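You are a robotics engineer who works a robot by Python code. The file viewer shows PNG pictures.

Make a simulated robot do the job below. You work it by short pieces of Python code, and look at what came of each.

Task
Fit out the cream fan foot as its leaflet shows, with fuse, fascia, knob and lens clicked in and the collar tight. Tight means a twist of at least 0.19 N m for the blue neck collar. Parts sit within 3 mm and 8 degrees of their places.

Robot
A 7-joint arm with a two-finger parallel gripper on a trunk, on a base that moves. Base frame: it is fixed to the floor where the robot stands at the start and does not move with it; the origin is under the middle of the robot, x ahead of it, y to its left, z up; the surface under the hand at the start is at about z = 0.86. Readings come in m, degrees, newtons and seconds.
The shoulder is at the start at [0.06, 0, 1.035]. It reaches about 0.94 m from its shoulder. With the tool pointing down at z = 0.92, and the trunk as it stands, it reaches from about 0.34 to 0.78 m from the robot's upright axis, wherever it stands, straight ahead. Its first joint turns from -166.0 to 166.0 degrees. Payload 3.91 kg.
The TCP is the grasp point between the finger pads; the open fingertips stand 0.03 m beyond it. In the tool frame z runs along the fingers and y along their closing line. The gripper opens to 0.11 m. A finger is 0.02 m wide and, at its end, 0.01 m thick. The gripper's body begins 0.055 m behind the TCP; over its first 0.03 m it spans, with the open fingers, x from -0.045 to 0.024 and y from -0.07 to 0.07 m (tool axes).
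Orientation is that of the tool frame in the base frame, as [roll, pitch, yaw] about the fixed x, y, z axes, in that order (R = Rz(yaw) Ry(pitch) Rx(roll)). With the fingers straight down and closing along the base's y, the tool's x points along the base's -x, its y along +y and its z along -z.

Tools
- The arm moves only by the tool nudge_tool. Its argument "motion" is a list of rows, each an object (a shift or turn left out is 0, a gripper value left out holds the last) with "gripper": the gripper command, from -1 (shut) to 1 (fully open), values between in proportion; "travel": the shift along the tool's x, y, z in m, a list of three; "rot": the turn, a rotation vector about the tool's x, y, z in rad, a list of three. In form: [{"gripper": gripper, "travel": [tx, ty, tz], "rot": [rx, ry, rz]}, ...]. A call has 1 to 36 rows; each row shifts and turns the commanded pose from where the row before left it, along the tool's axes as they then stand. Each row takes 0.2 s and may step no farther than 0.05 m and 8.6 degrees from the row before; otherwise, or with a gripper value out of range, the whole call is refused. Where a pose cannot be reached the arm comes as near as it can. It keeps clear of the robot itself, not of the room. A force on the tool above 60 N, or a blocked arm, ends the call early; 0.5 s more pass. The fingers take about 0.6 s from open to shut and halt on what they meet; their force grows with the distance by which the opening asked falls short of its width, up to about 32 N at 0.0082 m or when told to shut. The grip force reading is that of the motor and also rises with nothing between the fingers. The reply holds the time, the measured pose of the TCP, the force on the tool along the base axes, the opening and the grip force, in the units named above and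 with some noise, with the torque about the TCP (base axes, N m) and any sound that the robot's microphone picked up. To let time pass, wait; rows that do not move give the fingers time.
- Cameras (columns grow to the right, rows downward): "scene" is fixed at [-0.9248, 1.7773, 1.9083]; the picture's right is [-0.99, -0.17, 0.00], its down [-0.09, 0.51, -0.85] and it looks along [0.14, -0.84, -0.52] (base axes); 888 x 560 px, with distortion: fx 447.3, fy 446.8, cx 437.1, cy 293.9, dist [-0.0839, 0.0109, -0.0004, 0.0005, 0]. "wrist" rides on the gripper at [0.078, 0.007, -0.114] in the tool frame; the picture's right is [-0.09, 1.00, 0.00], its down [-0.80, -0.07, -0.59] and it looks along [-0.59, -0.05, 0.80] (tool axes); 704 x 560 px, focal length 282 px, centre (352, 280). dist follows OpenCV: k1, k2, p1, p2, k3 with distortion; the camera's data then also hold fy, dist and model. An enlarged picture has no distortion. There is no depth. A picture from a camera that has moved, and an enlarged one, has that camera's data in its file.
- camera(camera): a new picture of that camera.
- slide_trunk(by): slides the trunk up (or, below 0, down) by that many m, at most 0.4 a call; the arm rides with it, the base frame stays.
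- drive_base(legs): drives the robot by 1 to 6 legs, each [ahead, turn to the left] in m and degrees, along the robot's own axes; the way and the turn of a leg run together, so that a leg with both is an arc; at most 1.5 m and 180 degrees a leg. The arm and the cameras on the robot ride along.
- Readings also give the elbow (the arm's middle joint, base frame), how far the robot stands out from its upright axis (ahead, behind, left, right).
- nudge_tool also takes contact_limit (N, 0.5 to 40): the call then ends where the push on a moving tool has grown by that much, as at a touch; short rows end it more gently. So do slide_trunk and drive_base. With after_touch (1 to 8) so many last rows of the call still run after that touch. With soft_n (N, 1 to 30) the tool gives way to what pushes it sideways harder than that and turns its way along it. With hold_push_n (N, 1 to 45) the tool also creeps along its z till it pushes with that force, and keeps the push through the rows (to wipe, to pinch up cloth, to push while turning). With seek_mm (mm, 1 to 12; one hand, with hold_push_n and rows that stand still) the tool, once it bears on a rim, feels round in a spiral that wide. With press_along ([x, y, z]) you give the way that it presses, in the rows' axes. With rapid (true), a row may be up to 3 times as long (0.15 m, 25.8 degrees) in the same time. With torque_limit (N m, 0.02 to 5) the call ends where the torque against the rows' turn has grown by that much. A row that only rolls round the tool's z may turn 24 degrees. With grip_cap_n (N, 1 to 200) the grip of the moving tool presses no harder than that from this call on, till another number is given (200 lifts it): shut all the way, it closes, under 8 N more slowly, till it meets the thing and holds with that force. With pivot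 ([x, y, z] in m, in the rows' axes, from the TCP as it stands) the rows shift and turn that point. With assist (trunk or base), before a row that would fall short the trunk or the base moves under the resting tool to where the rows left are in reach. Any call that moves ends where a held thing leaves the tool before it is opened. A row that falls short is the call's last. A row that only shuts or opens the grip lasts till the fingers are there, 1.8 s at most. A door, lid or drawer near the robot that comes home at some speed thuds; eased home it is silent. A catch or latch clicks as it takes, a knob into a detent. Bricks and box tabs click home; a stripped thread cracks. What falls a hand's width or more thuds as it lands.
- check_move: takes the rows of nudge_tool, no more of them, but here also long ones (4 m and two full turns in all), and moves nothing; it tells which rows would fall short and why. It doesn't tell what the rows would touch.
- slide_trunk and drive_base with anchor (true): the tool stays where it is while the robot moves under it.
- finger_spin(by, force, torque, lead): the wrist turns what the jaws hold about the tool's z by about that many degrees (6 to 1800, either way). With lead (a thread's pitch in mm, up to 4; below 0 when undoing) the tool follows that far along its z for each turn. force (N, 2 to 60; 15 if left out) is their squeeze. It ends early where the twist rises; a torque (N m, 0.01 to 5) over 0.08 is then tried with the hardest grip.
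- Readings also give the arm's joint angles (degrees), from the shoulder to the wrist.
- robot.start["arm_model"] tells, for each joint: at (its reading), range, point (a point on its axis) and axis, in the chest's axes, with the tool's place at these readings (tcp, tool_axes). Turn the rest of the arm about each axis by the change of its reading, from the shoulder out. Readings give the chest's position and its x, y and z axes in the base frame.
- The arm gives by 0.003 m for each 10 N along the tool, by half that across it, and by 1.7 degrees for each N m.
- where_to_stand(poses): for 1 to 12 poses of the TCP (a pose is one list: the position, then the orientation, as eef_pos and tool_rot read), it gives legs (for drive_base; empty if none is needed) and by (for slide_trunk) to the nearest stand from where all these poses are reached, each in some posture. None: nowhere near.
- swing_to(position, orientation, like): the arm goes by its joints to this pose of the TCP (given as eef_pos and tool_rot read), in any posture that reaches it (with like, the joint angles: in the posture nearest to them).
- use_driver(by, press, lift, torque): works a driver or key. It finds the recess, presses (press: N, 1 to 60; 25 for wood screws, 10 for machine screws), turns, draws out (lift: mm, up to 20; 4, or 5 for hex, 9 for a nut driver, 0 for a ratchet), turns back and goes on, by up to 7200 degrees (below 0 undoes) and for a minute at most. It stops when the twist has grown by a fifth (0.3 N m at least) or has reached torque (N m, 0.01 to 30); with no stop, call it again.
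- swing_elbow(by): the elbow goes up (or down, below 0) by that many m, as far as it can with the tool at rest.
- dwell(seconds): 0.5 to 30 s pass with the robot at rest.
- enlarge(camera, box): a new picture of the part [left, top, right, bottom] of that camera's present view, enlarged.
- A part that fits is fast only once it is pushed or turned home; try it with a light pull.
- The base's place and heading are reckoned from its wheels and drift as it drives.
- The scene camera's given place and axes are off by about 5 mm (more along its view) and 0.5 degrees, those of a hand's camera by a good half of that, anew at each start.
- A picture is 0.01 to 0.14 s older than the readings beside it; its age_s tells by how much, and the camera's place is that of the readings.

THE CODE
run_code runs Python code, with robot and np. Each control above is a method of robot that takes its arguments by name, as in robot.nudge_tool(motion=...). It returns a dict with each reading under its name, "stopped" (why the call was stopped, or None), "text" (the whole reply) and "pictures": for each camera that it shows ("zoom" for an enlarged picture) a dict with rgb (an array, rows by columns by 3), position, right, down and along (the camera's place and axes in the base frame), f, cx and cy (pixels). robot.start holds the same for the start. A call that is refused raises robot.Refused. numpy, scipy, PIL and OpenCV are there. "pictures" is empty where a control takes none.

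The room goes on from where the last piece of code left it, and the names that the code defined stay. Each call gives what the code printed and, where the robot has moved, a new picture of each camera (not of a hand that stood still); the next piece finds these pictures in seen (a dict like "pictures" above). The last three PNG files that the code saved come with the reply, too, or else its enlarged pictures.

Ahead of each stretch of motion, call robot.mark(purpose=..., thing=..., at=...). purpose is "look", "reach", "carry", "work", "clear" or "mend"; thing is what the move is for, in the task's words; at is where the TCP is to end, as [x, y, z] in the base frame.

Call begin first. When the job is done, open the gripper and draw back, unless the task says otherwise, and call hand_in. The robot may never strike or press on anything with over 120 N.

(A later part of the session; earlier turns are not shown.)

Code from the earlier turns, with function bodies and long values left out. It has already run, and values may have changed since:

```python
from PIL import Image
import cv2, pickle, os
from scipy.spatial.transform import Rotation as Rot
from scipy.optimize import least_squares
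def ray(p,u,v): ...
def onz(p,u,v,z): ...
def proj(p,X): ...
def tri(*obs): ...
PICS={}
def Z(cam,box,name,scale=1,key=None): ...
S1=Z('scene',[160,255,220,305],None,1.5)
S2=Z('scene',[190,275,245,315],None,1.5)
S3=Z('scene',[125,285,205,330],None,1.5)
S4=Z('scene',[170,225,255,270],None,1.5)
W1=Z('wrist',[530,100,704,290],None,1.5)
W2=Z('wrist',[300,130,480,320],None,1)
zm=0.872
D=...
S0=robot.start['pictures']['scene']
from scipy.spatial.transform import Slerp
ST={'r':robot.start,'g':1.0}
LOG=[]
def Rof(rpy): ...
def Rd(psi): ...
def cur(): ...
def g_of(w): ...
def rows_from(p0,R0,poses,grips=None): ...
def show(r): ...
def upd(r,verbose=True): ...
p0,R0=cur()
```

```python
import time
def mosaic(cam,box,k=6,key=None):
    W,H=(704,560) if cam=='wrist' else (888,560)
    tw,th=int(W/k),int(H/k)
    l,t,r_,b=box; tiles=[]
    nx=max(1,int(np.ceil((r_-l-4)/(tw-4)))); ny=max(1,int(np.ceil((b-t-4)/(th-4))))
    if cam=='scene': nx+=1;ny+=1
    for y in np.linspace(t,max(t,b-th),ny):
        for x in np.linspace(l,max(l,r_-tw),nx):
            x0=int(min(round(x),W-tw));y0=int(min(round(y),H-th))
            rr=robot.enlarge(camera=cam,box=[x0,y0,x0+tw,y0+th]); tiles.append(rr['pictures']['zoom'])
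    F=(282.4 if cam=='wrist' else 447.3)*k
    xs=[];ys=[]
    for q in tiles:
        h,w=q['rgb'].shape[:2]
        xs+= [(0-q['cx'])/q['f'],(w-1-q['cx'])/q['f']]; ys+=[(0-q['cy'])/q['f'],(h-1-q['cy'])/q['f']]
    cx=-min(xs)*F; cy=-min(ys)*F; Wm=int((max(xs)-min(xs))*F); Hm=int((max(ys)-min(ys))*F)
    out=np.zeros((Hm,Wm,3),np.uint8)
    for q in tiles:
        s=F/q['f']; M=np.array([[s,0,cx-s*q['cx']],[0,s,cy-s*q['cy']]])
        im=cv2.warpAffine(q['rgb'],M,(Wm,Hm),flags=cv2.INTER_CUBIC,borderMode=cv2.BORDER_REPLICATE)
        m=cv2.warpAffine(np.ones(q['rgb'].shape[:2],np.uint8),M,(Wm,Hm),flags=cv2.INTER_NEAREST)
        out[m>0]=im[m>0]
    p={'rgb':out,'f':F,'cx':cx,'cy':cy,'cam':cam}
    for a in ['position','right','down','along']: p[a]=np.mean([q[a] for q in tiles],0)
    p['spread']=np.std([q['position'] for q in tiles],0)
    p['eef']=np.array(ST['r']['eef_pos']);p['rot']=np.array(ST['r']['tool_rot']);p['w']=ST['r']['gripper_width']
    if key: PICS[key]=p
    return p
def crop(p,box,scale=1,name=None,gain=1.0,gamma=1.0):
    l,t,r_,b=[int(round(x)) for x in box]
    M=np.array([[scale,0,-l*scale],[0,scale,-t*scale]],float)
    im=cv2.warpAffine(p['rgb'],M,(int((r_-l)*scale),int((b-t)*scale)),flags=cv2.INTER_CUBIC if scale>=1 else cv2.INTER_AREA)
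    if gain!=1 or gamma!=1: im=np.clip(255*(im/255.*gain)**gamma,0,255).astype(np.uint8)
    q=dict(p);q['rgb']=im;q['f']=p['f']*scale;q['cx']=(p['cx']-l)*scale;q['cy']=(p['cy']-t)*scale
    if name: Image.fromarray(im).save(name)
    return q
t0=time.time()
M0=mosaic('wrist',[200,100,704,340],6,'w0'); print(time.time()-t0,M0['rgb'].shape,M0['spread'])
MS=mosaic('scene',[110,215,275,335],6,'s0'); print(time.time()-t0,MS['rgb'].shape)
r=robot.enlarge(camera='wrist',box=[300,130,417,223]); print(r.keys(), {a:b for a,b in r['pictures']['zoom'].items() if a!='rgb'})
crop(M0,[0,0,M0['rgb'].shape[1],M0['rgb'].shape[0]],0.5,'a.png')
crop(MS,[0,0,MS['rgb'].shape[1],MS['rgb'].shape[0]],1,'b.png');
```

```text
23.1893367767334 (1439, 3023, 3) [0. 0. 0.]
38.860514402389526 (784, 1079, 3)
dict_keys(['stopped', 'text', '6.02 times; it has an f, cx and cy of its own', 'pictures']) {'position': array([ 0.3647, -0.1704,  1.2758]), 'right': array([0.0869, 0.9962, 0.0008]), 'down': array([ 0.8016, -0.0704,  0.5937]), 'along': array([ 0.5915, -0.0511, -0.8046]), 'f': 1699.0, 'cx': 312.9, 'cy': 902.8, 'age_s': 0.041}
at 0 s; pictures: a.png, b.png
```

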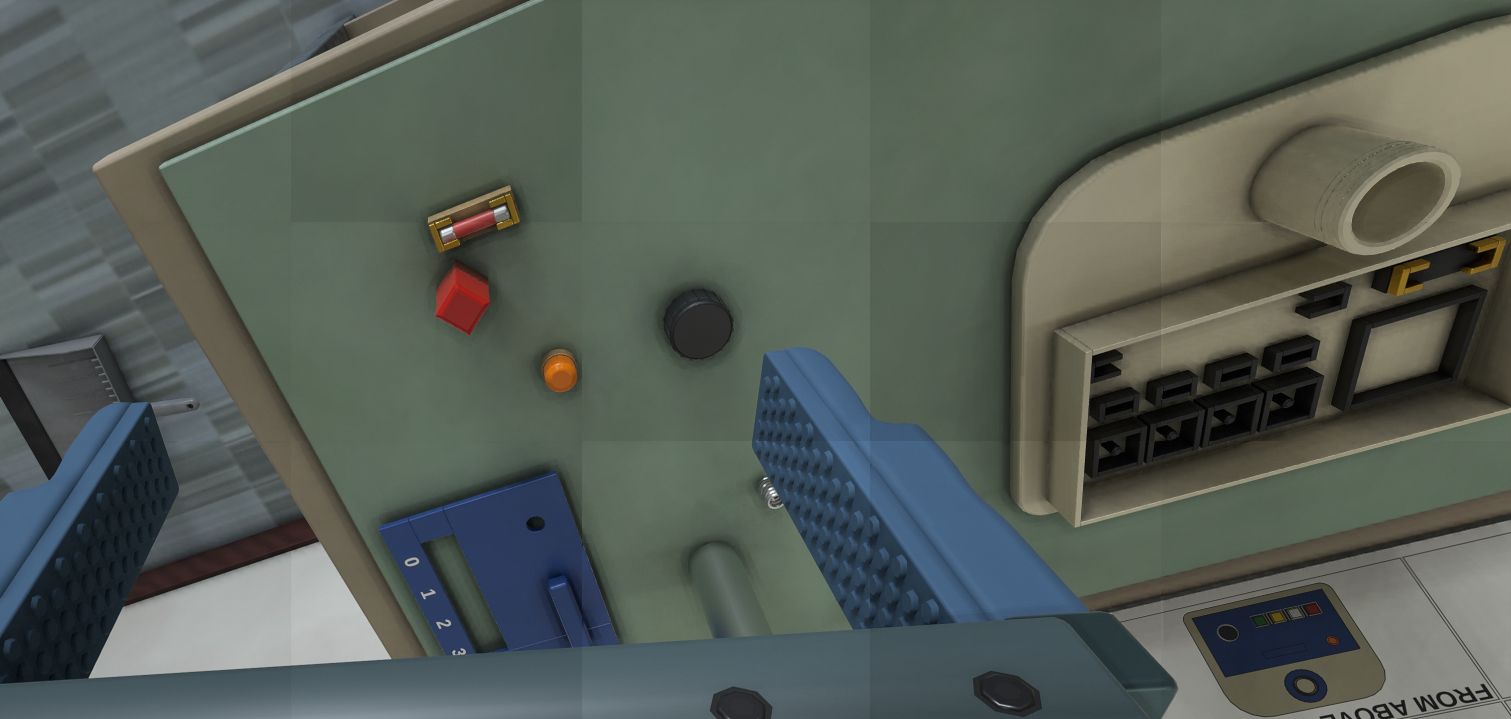

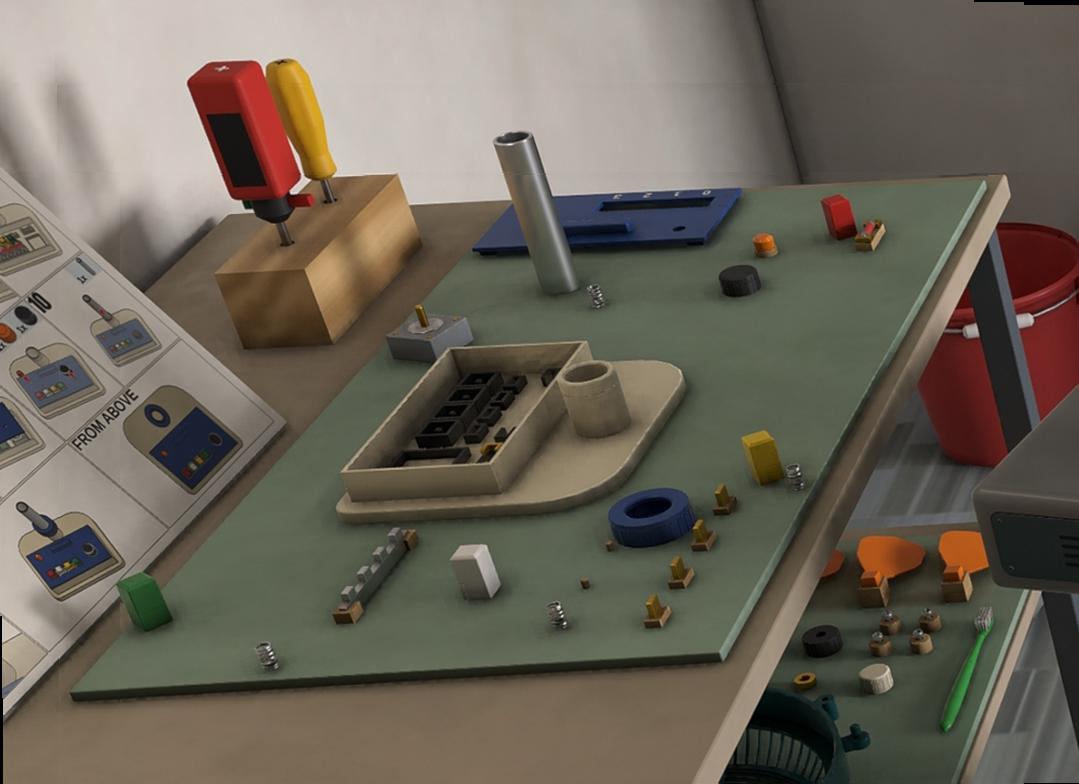

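```python
def plan(wps,w=None,vmax=0.04,amax=7.5,blend=0.03,wspan=(0.0,0.8),start=None,acc=0.014):
    """wps: list of (pos, Rotation). Rounded polyline with eased speed."""
    p0,R0=start if start is not None else cur()
    P=[np.array(p0,float)]+[np.array(q,float) for q,_ in wps]; Rs=[R0]+[Q for _,Q in wps]
    n=len(P)
    L=[max(np.linalg.norm(P[i+1]-P[i]),np.degrees((Rs[i].inv()*Rs[i+1]).magnitude())/amax*vmax,1e-5) for i in range(n-1)]
    S=np.r_[0,np.cumsum(L)]
    s=np.linspace(0,S[-1],2001)
    X=np.stack([np.interp(s,S,[p[k] for p in P]) for k in range(3)],1)
    Q=Slerp(S,Rot.concatenate(Rs))(np.clip(s,0,S[-1])).as_quat()
    for i in range(1,len(Q)):
        if Q[i]@Q[i-1]<0: Q[i]*=-1
    if n>2 and blend>0:
        h=int(min(blend,min(L[0],L[-1])*0.7)/(S[-1]/2000))
        if h>0:
            def sm(A):
                B=np.r_[2*A[0]-A[h:0:-1],A,2*A[-1]-A[-2:-h-2:-1]]
                ker=np.ones(2*h+1)/(2*h+1)
                return np.stack([np.convolve(B[:,k],ker,'valid') for k in range(A.shape[1])],1)
            X=sm(X);Q=sm(Q)
    N=1
    while True:
        v=np.minimum(vmax,acc*np.minimum(np.arange(1,N+1)-0.3,np.arange(N,0,-1)-0.5))
        if v.sum()>=S[-1]: break
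        N+=1
    ss=np.cumsum(v)/v.sum()*S[-1]
    poses=[(np.array([np.interp(t,s,X[:,k]) for k in range(3)]),Rot.from_quat([np.interp(t,s,Q[:,k]) for k in range(4)])) for t in ss]
    poses[-1]=(P[-1],Rs[-1])
    grips=None
    if w is not None:
        g0,g1=ST['g'],g_of(w)
        grips=[g0+(g1-g0)*np.clip(((i+1)/N-wspan[0])/(wspan[1]-wspan[0]),0,1) for i in range(N)]
    return rows_from(p0,R0,poses,grips),poses
def run(rows,verbose=True,**kw):
    r=robot.nudge_tool(motion=rows,**kw)
    for row in rows:
        if 'gripper' in row: ST['g']=row['gripper']
    return upd(r,verbose)
def go(wps,w=None,verbose=True,kw={},**k):
    rows,poses=plan(wps,w,**k)
    assert len(rows)<=36,len(rows)
    r=run(rows,verbose,**kw)
    p,R=cur(); ST['aim']=poses[-1]
    print('  rows',len(rows),'err mm',np.round((p-poses[-1][0])*1000,1),'deg',np.round(np.degrees((R*poses[-1][1].inv()).as_rotvec()),2))
    return r
robot.mark(purpose='reach',thing='first contact',at=[0.337,0.264,0.93])
r=go([([0.49,0.16,1.05],Rd(270))],w=0.03)
print(r['text'])
```

```text
clock: 3.5 | eef_pos: [0.4904, 0.1604, 1.0496] | tool_rot: [-179.9, 0.2, -90.0] | ft_force: [1.0, -0.6, 0.0] | torque: [-0.03, -0.02, 0.02] | gripper_width: 0.0304 | finger_force: 0.1 | joint angles: [-9.7, 15.4, 12.8, 103.9, -3.6, 61.2, -66.1] | joints allow a turn about the tool's z of: [250.0, -110.0]
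  rows 15 err mm [ 0.4  0.4 -0.4] deg [ 0.2 -0.1 -0. ]
clock: 3.5
eef_pos: [0.4904, 0.1604, 1.0496]
tool_rot: [-179.9, 0.2, -90.0]
ft_force: [1.0, -0.6, 0.0]
torque: [-0.03, -0.02, 0.02]
gripper_width: 0.0304
finger_force: 0.1
joint angles: [-9.7, 15.4, 12.8, 103.9, -3.6, 61.2, -66.1]
elbow: [0.1937, 0.0333, 1.3914]
joints allow a turn about the tool's z of: [250.0, -110.0]
trunk travel left (down, up): [-0.48, 0.13]
robot x, y, heading: [0.0013, 0.0008, -0.2]
stands out: [0.547, 0.25, 0.258, 0.258]
chest position: [-0.0009, 0.0003, 1.0341]
chest axes: [[1.0, 0.0, -0.0001], [0.0, 1.0, -0.0001], [0.0001, 0.0001, 1.0]]
at 4 s; pictures: scene, wrist
```

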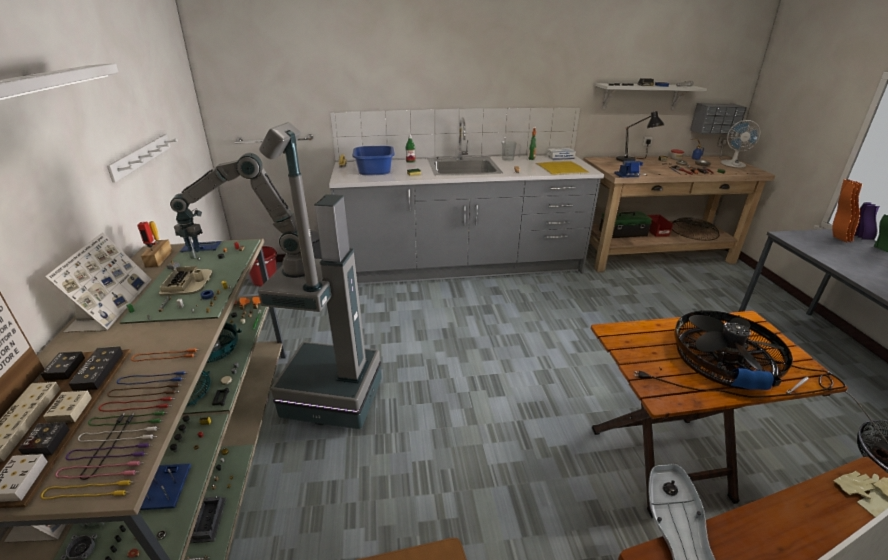

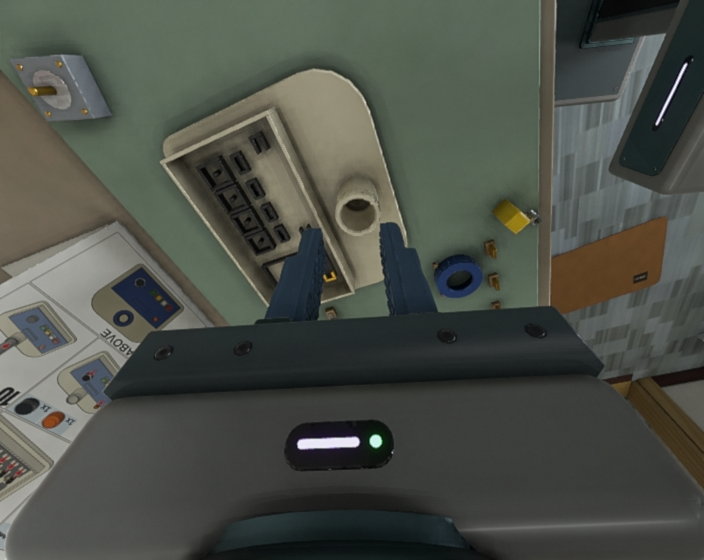

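```python
M1=mosaic('wrist',[0,45,560,325],6,'w1'); print(M1['rgb'].shape,{a:b for a,b in M1.items() if a!='rgb'})
def camrel(p):
    R=Rof(p['rot']); return R.inv().apply(p['position']-p['eef']), R.inv().apply([p['right'],p['down'],p['along']])
print(camrel(M0));print(camrel(M1))
def cropc(p,u,v,w,h,scale=1,name=None,**k):
    # u,v in native px
    s=p['f']/(282.4 if p['cam']=='wrist' else 447.3)
    U=(u-352)*s+p['cx'];V=(v-280)*s+p['cy']
    return crop(p,[U-w/2,V-h/2,U+w/2,V+h/2],scale,name,**k)
A=cropc(M1,255,205,1300,1300,1,'a.png',gamma=0.7)
B=cropc(M1,485,255,700,800,1.4,'b.png',gamma=0.7)
C=cropc(M0,620,225,1000,700,1.4,'c.png',gamma=0.7)
```

```text
(1679, 3359, 3) {'f': 1694.3999999999999, 'cx': 2112.265567981165, 'cy': 1410.3710888758092, 'cam': 'wrist', 'position': array([0.4847, 0.0833, 1.1642]), 'right': array([-0.996 ,  0.0891,  0.0018]), 'down': array([0.0727, 0.8004, 0.595 ]), 'along': array([ 0.0516,  0.5928, -0.8037]), 'spread': array([0., 0., 0.]), 'eef': array([0.4904, 0.1604, 1.0496]), 'rot': array([-179.9,    0.2,  -90. ]), 'w': 0.0304}
(array([ 0.0764,  0.0077, -0.1152]), array([[-0.0869,  0.9962, -0.0008],
       [-0.8016, -0.0704, -0.5937],
       [-0.5915, -0.0511,  0.8046]]))
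(array([ 0.0767,  0.0055, -0.1149]), array([[-0.0891,  0.996 , -0.0032],
       [-0.8025, -0.0737, -0.5921],
       [-0.59  , -0.0502,  0.8059]]))
at 4 s; pictures: a.png, b.png, c.png
```

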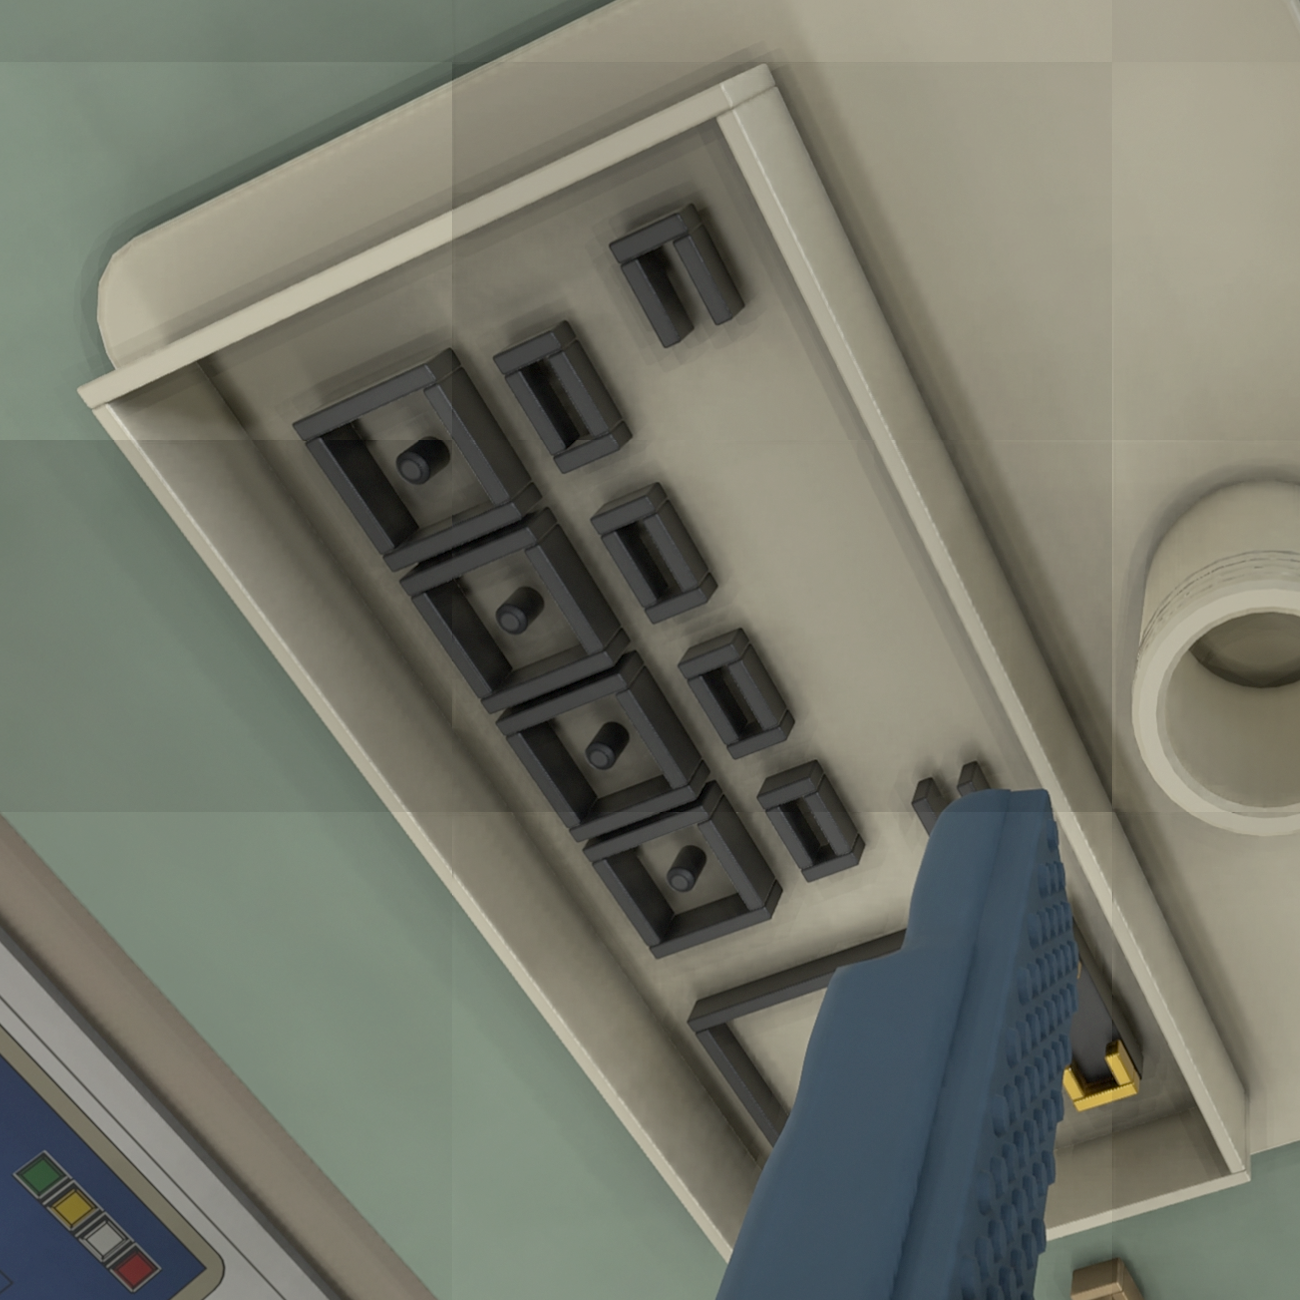

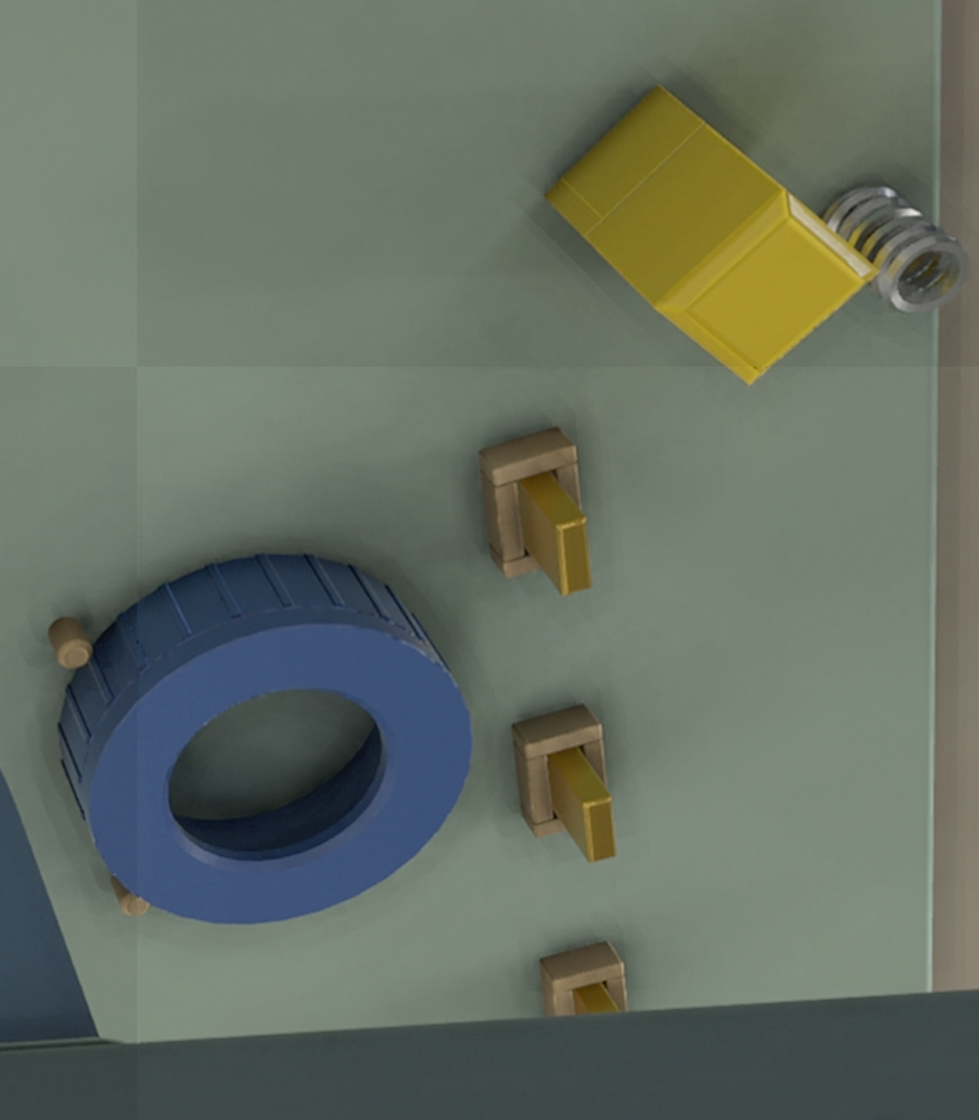

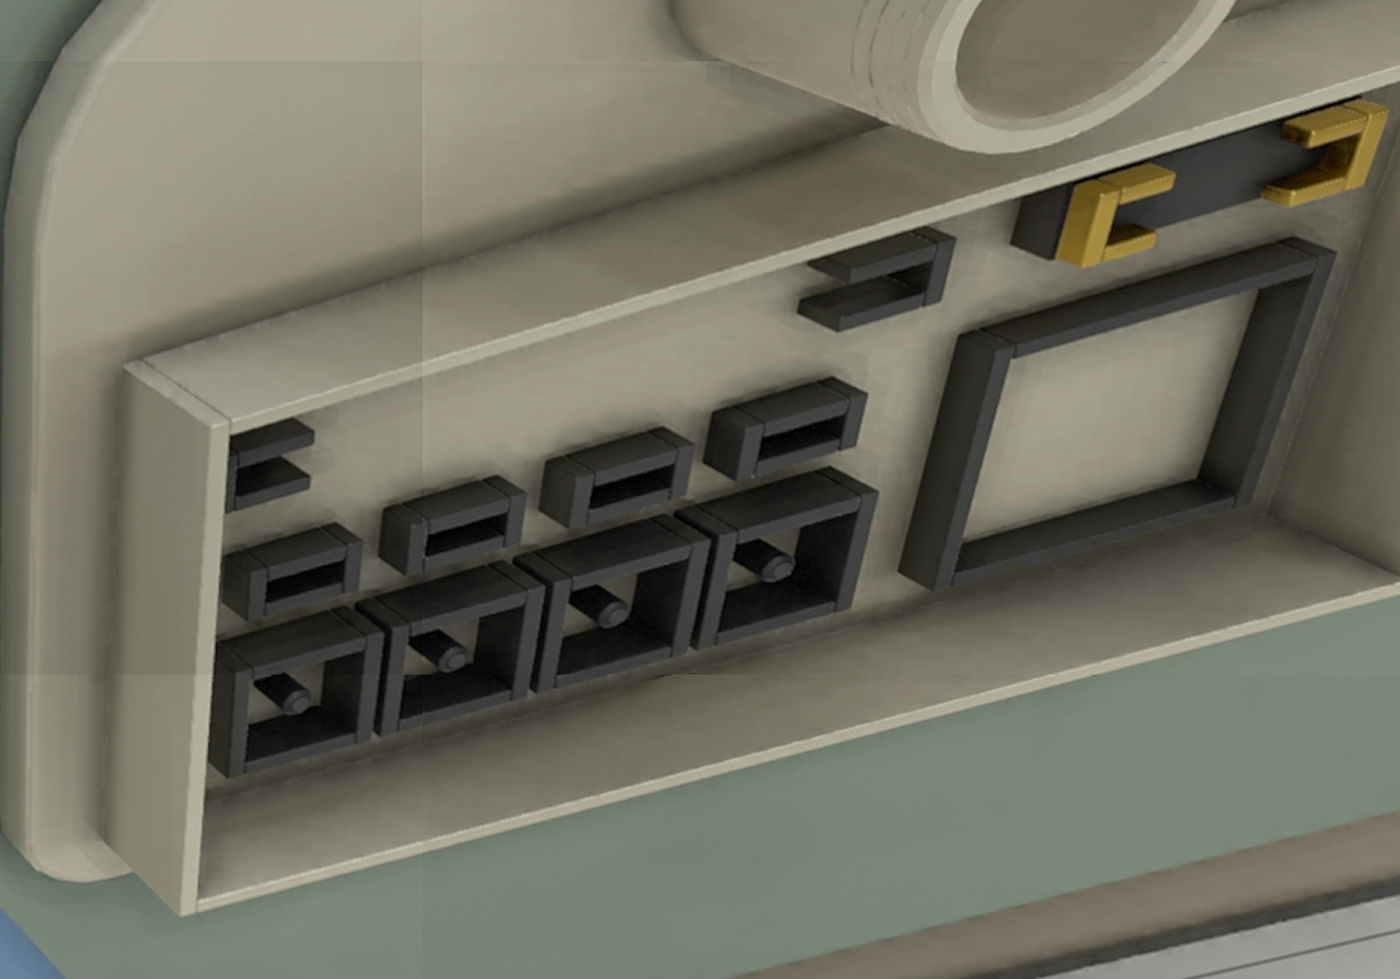

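```python
OBS={}  # name -> list of (view key, x, y normalised)
def add(q,key,d):
    for n,(u,v) in d.items():
        OBS.setdefault(n,[]); OBS[n]=[o for o in OBS[n] if o[0]!=key]+[(key,(u-q['cx'])/q['f'],(v-q['cy'])/q['f'])]
add(A,'w1',dict(pin0=(413,467),pin1=(511,620),pin2=(600,756),pin3=(681,880),boxFL=(78,390),boxBL=(722,84),boxBLb=(765,64),
 k0FL=(293,427),k0BL=(427,364),k0FR=(392,571),k0BR=(519,513),k3FL=(583,851),k3BR=(771,917),k3FR=(659,957),
 s0FL=(493,357),s0BL=(551,331),s0BR=(617,447),s0FR=(563,473),s3FL=(757,796),s3BL=(808,777),s3BR=(858,862),s3FR=(811,881),tFL=(688,1020),fFR=(1076,1110),fBR=(1137,1092),boxBR=(1250,1180)))
add(C,'w0',dict(pin0=(296,702),pin1=(454,660),pin2=(613,615),pin3=(779,570),boxFL=(186,914),boxBL=(211,427),boxBLb=(124,368),
 k0FL=(230,776),k0FR=(371,737),k0BR=(382,633),k0BL=(233,673),k3FL=(697,648),k3FR=(850,606),k3BR=(878,492),
 s0FL=(248,620),s0FR=(357,587),s0BR=(362,541),s0BL=(251,573),s3FL=(738,480),s3FR=(855,446),s3BR=(867,394),s3BL=(747,427),tFL=(935,590),fFR=(1364,186),fBR=(1388,111)))
def trin(n,cams=None):
    obs=[]
    for k,x,y in OBS[n]:
        p=(cams or PICS)[k]; obs.append((dict(position=p['position'],right=p['right'],down=p['down'],along=p['along'],f=1,cx=0,cy=0),x,y))
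    return tri(*obs)
for n in OBS:
    if len(OBS[n])>1: print(n,*trin(n))
r=robot.camera(camera='wrist'); print(r['text'],{a:b for a,b in r['pictures']['wrist'].items() if a!='rgb'})
```

```text
pin0 [0.6151 0.1481 0.8987] [0.38, 0.38]
pin1 [0.608  0.1725 0.8996] [0.42, 0.42]
pin2 [0.6009 0.1968 0.8999] [0.52, 0.52]
pin3 [0.5935 0.2207 0.901 ] [0.57, 0.57]
boxFL [0.6484 0.1294 0.9169] [0.35, 0.35]
boxBL [0.5505 0.102  0.9139] [0.64, 0.64]
boxBLb [0.5505 0.102  0.8891] [0.54, 0.54]
k0FL [0.6297 0.1405 0.9003] [0.59, 0.59]
k0BL [0.6072 0.1338 0.8994] [0.31, 0.31]
k0FR [0.6228 0.1627 0.9011] [0.7, 0.7]
k0BR [0.5999 0.1556 0.9017] [0.53, 0.53]
k3FL [0.6084 0.2133 0.9014] [0.75, 0.75]
k3BR [0.5789 0.229  0.9021] [0.81, 0.81]
k3FR [0.601  0.2349 0.9027] [0.68, 0.68]
s0FL [0.5978 0.1342 0.8975] [0.6, 0.6]
s0BL [0.5882 0.1315 0.8972] [0.58, 0.58]
s0BR [0.5834 0.1484 0.8975] [0.69, 0.69]
s0FR [0.5931 0.1516 0.8969] [0.69, 0.69]
s3FL [0.5763 0.2069 0.8991] [0.93, 0.93]
s3BL [0.567  0.2048 0.8979] [1.07, 1.07]
s3BR [0.562  0.2214 0.8986] [0.94, 0.94]
s3FR [0.5714 0.2242 0.8987] [0.66, 0.66]
tFL [0.6    0.2496 0.9014] [0.86, 0.86]
fFR [0.5305 0.2767 0.9028] [1.5, 1.5]
fBR [0.5185 0.274  0.9019] [1.27, 1.27]
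taken {'position': array([0.4847, 0.0833, 1.1642]), 'right': array([-0.996 ,  0.0891,  0.0018]), 'down': array([0.0727, 0.8004, 0.595 ]), 'along': array([ 0.0516,  0.5928, -0.8037]), 'f': 282.4, 'cx': 352.0, 'cy': 280.0, 'age_s': 0.036}
at 4 s; pictures: none, as the robot has not moved
```

```python
def draw(q,pts=None,lines=None,name='a.png',col=(255,0,0),r=4):
    im=q['rgb'].copy()
    if pts is not None:
        for u,v in proj(q,np.array(pts)): cv2.circle(im,(int(u*16),int(v*16)),r*16,col,1,cv2.LINE_AA,4)
    for L in (lines or []):
        uv=proj(q,np.array(L)); cv2.polylines(im,[np.round(uv*16).astype(np.int32)],False,col,1,cv2.LINE_AA,4)
    Image.fromarray(im).save(name); return im
def fingerlines(p,w):
    R=Rof(p['rot']);e=p['eef'];L=[]
    for s in (-1,1):
        a=[[.01,s*w/2,.03],[-.01,s*w/2,.03],[-.01,s*w/2,-.02],[.01,s*w/2,-.02],[.01,s*w/2,.03],[.01,s*(w/2+.01),.03],[.01,s*(w/2+.01),0.0]]
        L.append(e+R.apply(a))
    return L
F1=cropc(M1,355,270,900,700,1.5,gamma=0.6); draw(F1,lines=fingerlines(M1,0.0304),name='a.png')
F0=cropc(M0,350,265,1750,700,0.9,gamma=0.6); draw(F0,lines=fingerlines(M0,0.11),name='b.png');
```

```text
at 4 s; pictures: a.png, b.png
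```

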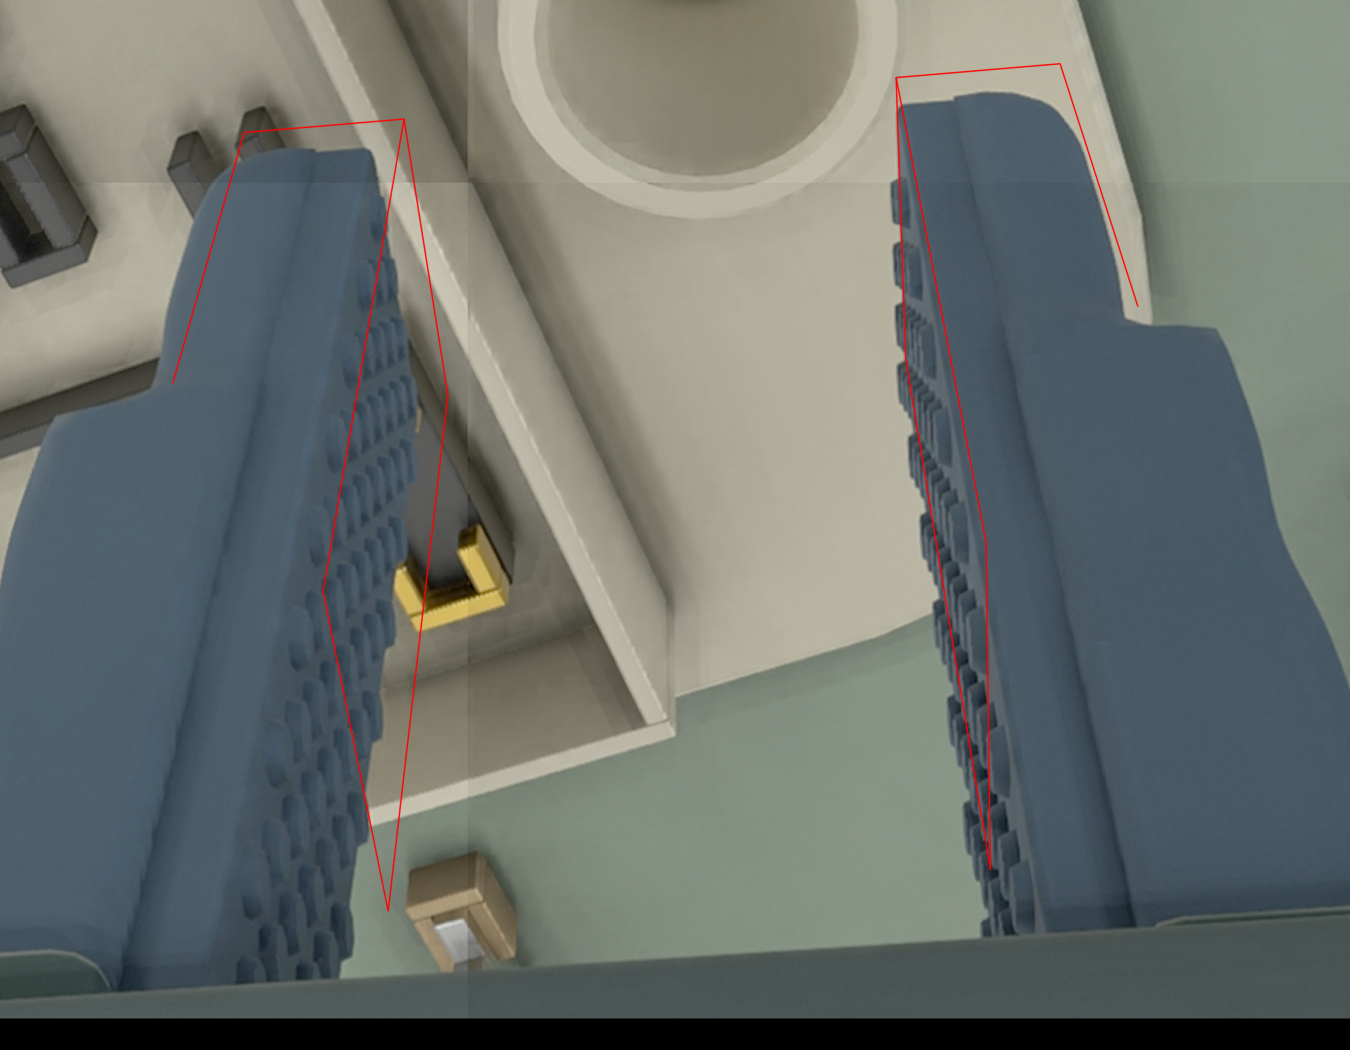

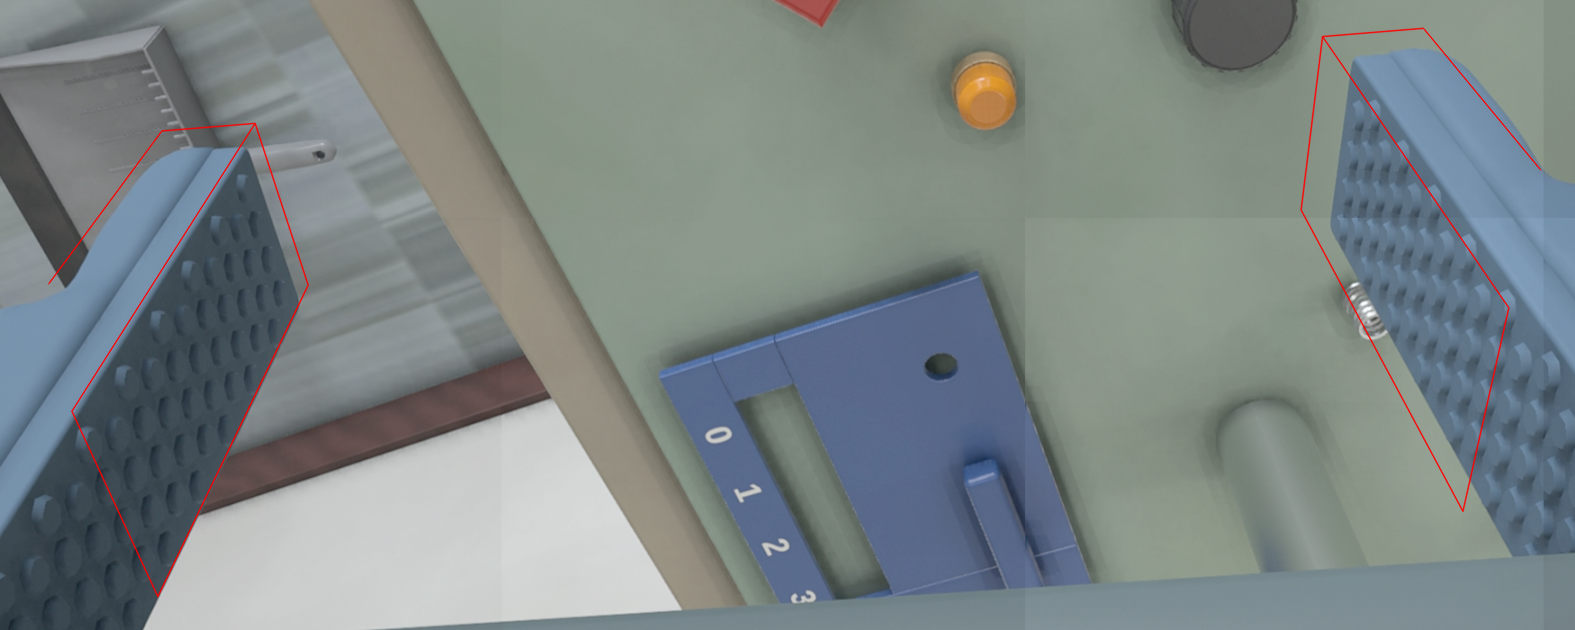

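```python
RM0=Rot.from_matrix(np.array([[-0.0869,0.9962,-0.0008],[-0.8016,-0.0704,-0.5937],[-0.5915,-0.0511,0.8046]]).T)
TM0=np.array([0.0777,0.0068,-0.1143])
def toolpose(p):
    Rc=Rot.from_matrix(np.array([p['right'],p['down'],p['along']]).T) if 'Rraw' not in p else p['Rraw']
    pos=p.get('praw',p['position'])
    R=Rc*RM0.inv(); return pos-R.apply(TM0),R
for k in ['w0','w1']:
    e,R=toolpose(PICS[k]); print(e,e-PICS[k]['eef'],R.as_euler('xyz',degrees=True))
PAR=dict(dx=0,dy=0,dz=0,rx=0,ry=0,rz=0,xa=.0097,fb=.0008,zt=.0297,
 x0=.615,y0=.148,th=np.radians(106.3),pitch=.0255,zp=.899,ku=.0115,kv=.0117,zk=.901,su=.009,sv=.005,sv0=-.025,zs=.898,
 bu0=-.027,bu1=.168,bv0=-.075,bv1=.027,zb=.915,zf=.889,tu0=.102,tv1=.014,ztf=.901,fu1=.147,fv0=-.058,fv1=-.045,zfu=.902,
 sx=0,sy=0,sz=0,srx=0,sry=0,srz=0)
PRI=dict(dx=(0,.003),dy=(0,.003),dz=(0,.003),rx=(0,.005),ry=(0,.005),rz=(0,.005),xa=(.0097,.0003),fb=(.0008,.0005),zt=(.0297,.0002),
 sx=(0,.006),sy=(0,.006),sz=(0,.006),srx=(0,.009),sry=(0,.009),srz=(0,.009))
def FT(P,u,v,z):
    c,s=np.cos(P['th']),np.sin(P['th']); return np.array([P['x0']+u*c+v*s,P['y0']+u*s-v*c,z])
MOD={}
for i in range(4):
    MOD[f'pin{i}']=lambda P,i=i:FT(P,i*P['pitch'],0,P['zp'])
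    for nm,(a,b) in dict(FL=(-1,1),FR=(1,1),BL=(-1,-1),BR=(1,-1)).items():
        MOD[f'k{i}{nm}']=lambda P,i=i,a=a,b=b:FT(P,i*P['pitch']+a*P['ku'],b*P['kv'],P['zk'])
        MOD[f's{i}{nm}']=lambda P,i=i,a=a,b=b:FT(P,i*P['pitch']+a*P['su'],P['sv0']+b*P['sv'],P['zs'])
for nm,(a,b) in dict(FL=('bu0','bv1'),FR=('bu1','bv1'),BL=('bu0','bv0'),BR=('bu1','bv0')).items():
    MOD['box'+nm]=lambda P,a=a,b=b:FT(P,P[a],P[b],P['zb'])
    MOD['box'+nm+'b']=lambda P,a=a,b=b:FT(P,P[a],P[b],P['zf'])
MOD['tFL']=lambda P:FT(P,P['tu0'],P['tv1'],P['ztf'])
MOD['fFR']=lambda P:FT(P,P['fu1'],P['fv1'],P['zfu']);MOD['fBR']=lambda P:FT(P,P['fu1'],P['fv0'],P['zfu'])
FING=[]
def addf(q,w,d):
    for (sx,sy),(u,v) in d.items(): FING.append((w,sx,sy,(u-q['cx'])/q['f'],(v-q['cy'])/q['f']))
addf(F1,0.030,{(1,-1):(372,152),(1,1):(900,104)})
addf(F0,0.11,{(1,-1):(246,150),(1,1):(1355,62),(-1,-1):(299,303),(-1,1):(1331,233)})
def mount(P): return TM0+[P['dx'],P['dy'],P['dz']],RM0*Rot.from_rotvec([P['rx'],P['ry'],P['rz']])
def campose(P,k):
    p=PICS[k]
    if p['cam']=='scene':
        Rc=Rot.from_matrix(np.array([p['right'],p['down'],p['along']]).T)
        return p['position']+[P['sx'],P['sy'],P['sz']],Rc*Rot.from_rotvec([P['srx'],P['sry'],P['srz']])
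    e,R=toolpose(p); t,Rm=mount(P)
    if k+'_x' in P:
        e=e+[P[k+'_x'],P[k+'_y'],P[k+'_z']]; R=R*Rot.from_rotvec([P[k+'_a'],P[k+'_b'],P[k+'_c']])
    return e+R.apply(t),R*Rm
def solve(verbose=True,fixed=()):
    for k in {o[0] for n in OBS for o in OBS[n]}:
        if PICS[k]['cam']=='wrist' and k+'_x' not in PAR:
            for a in 'xyz': PAR[k+'_'+a]=0;PRI[k+'_'+a]=(0,.00015)
            for a in 'abc': PAR[k+'_'+a]=0;PRI[k+'_'+a]=(0,.0004)
    for n in OBS:
        if n not in MOD and len(OBS[n])>1:
            X=trin(n)[0]
            for a,x in zip('XYZ',X): PAR[n+a]=x
            MOD[n]=lambda P,n=n:np.array([P[n+'X'],P[n+'Y'],P[n+'Z']])
    names=[n for n in PAR if n not in fixed]; x0=np.array([PAR[n] for n in names],float)
    items=[(n,k,x,y) for n in OBS if n in MOD for k,x,y in OBS[n]]
    keys={it[1] for it in items}
    def res(x):
        P=dict(PAR);P.update(zip(names,x)); cams={k:campose(P,k) for k in keys}
        cams={k:(c[0],c[1].as_matrix()) for k,c in cams.items()}
        out=[]
        for n,k,a,b in items:
            o,R=cams[k]; d=(MOD[n](P)-o)@R; sg=0.0012 if PICS[k]['cam']=='wrist' else 0.0004
            out+=[(d[0]/d[2]-a)/sg,(d[1]/d[2]-b)/sg]
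        t,Rm=mount(P);Rm=Rm.as_matrix()
        for w,sx,sy,a,b in FING:
            d=(np.array([sx*P['xa'],sy*(w/2+P['fb']),P['zt']])-t)@Rm; out+=[(d[0]/d[2]-a)/.0015,(d[1]/d[2]-b)/.0015]
        out+=[(P[n]-m)/s for n,(m,s) in PRI.items()]
        out+=list((x-x0)/0.5)
        return np.array(out)
    s=least_squares(res,x0,x_scale=0.001,loss='soft_l1',f_scale=2)
    PAR.update(zip(names,s.x)); sd=np.sqrt(np.diag(np.linalg.inv(s.jac.T@s.jac)))
    global SD; SD=dict(zip(names,sd))
    rr=res(s.x); e=np.hypot(rr[:2*len(items):2],rr[1:2*len(items):2])
    print('rms',np.sqrt(np.mean(e**2)).round(2),'worst',[(items[i][0],items[i][1],e[i].round(1)) for i in np.argsort(-e)[:6]],'fing',rr[2*len(items):2*len(items)+2*len(FING)].round(1))
    if verbose: print(', '.join(f'{n}={PAR[n]*1000:.1f}±{SD[n]*1000:.1f}' for n in names if '_' not in n and SD[n]<0.1),'th',np.degrees(PAR['th']))
def cal(q,key=None):
    """copy of picture q with the calibrated pose"""
    q=dict(q)
    if 'Rraw' not in q:
        q['Rraw']=Rot.from_matrix(np.array([q['right'],q['down'],q['along']]).T); q['praw']=np.array(q['position'])
    PICS['_t']=dict(q,position=q['praw'],right=q['Rraw'].as_matrix()[:,0],down=q['Rraw'].as_matrix()[:,1],along=q['Rraw'].as_matrix()[:,2])
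    o,R=campose(PAR,key or '_t'); M=R.as_matrix()
    q.update(position=o,right=M[:,0],down=M[:,1],along=M[:,2]); return q
solve()
SA=crop(MS,[320,290,760,560],3,'a.png',gamma=0.7)
SB=crop(MS,[560,400,860,680],4,'b.png',gamma=0.7)
```

```text
[ 0.4424 -0.1772  1.1615] [0.0013 0.0009 0.0009] [180.   0. 180.]
[0.4916 0.1612 1.05  ] [0.0012 0.0008 0.0004] [179.9477   0.0979 -90.1251]
rms 0.67 worst [('boxFL', 'w0', np.float64(1.7)), ('k0BR', 'w1', np.float64(1.3)), ('k0FR', 'w0', np.float64(1.2)), ('k0BL', 'w0', np.float64(1.2)), ('k0BL', 'w1', np.float64(1.0)), ('boxBLb', 'w0', np.float64(1.0))] fing [-0.  -0.2 -0.5  1.4 -0.  -0.6  0.  -0.7  0.   1.3  0.3 -1.4]
dx=-0.8±0.5, dy=0.5±0.3, dz=3.5±0.6, rx=-1.7±2.2, ry=-3.5±1.5, rz=-1.5±1.5, xa=9.6±0.1, fb=0.9±0.2, zt=29.7±0.2, x0=619.1±0.7, y0=150.6±0.7, th=1846.0±2.1, pitch=26.0±0.1, zp=890.2±1.4, ku=12.0±0.1, kv=12.1±0.1, zk=891.7±1.4, su=9.0±0.1, sv=5.1±0.1, sv0=-26.0±0.2, zs=888.7±1.4, bu0=-27.6±0.2, bu1=167.4±0.8, bv0=-76.8±0.5, bv1=28.3±0.6, zb=907.2±1.3, zf=881.7±1.4, tu0=105.2±1.3, tv1=15.4±1.2, ztf=889.8±2.3, fu1=149.6±1.2, fv0=-59.7±0.7, fv1=-46.9±0.7, zfu=893.2±1.9, sx=-0.0±6.0, sy=-0.0±6.0, sz=0.0±6.0, srx=0.0±9.0, sry=-0.0±9.0, srz=-0.0±9.0 th 105.76528780172653
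at 4 s; pictures: a.png, b.png
```

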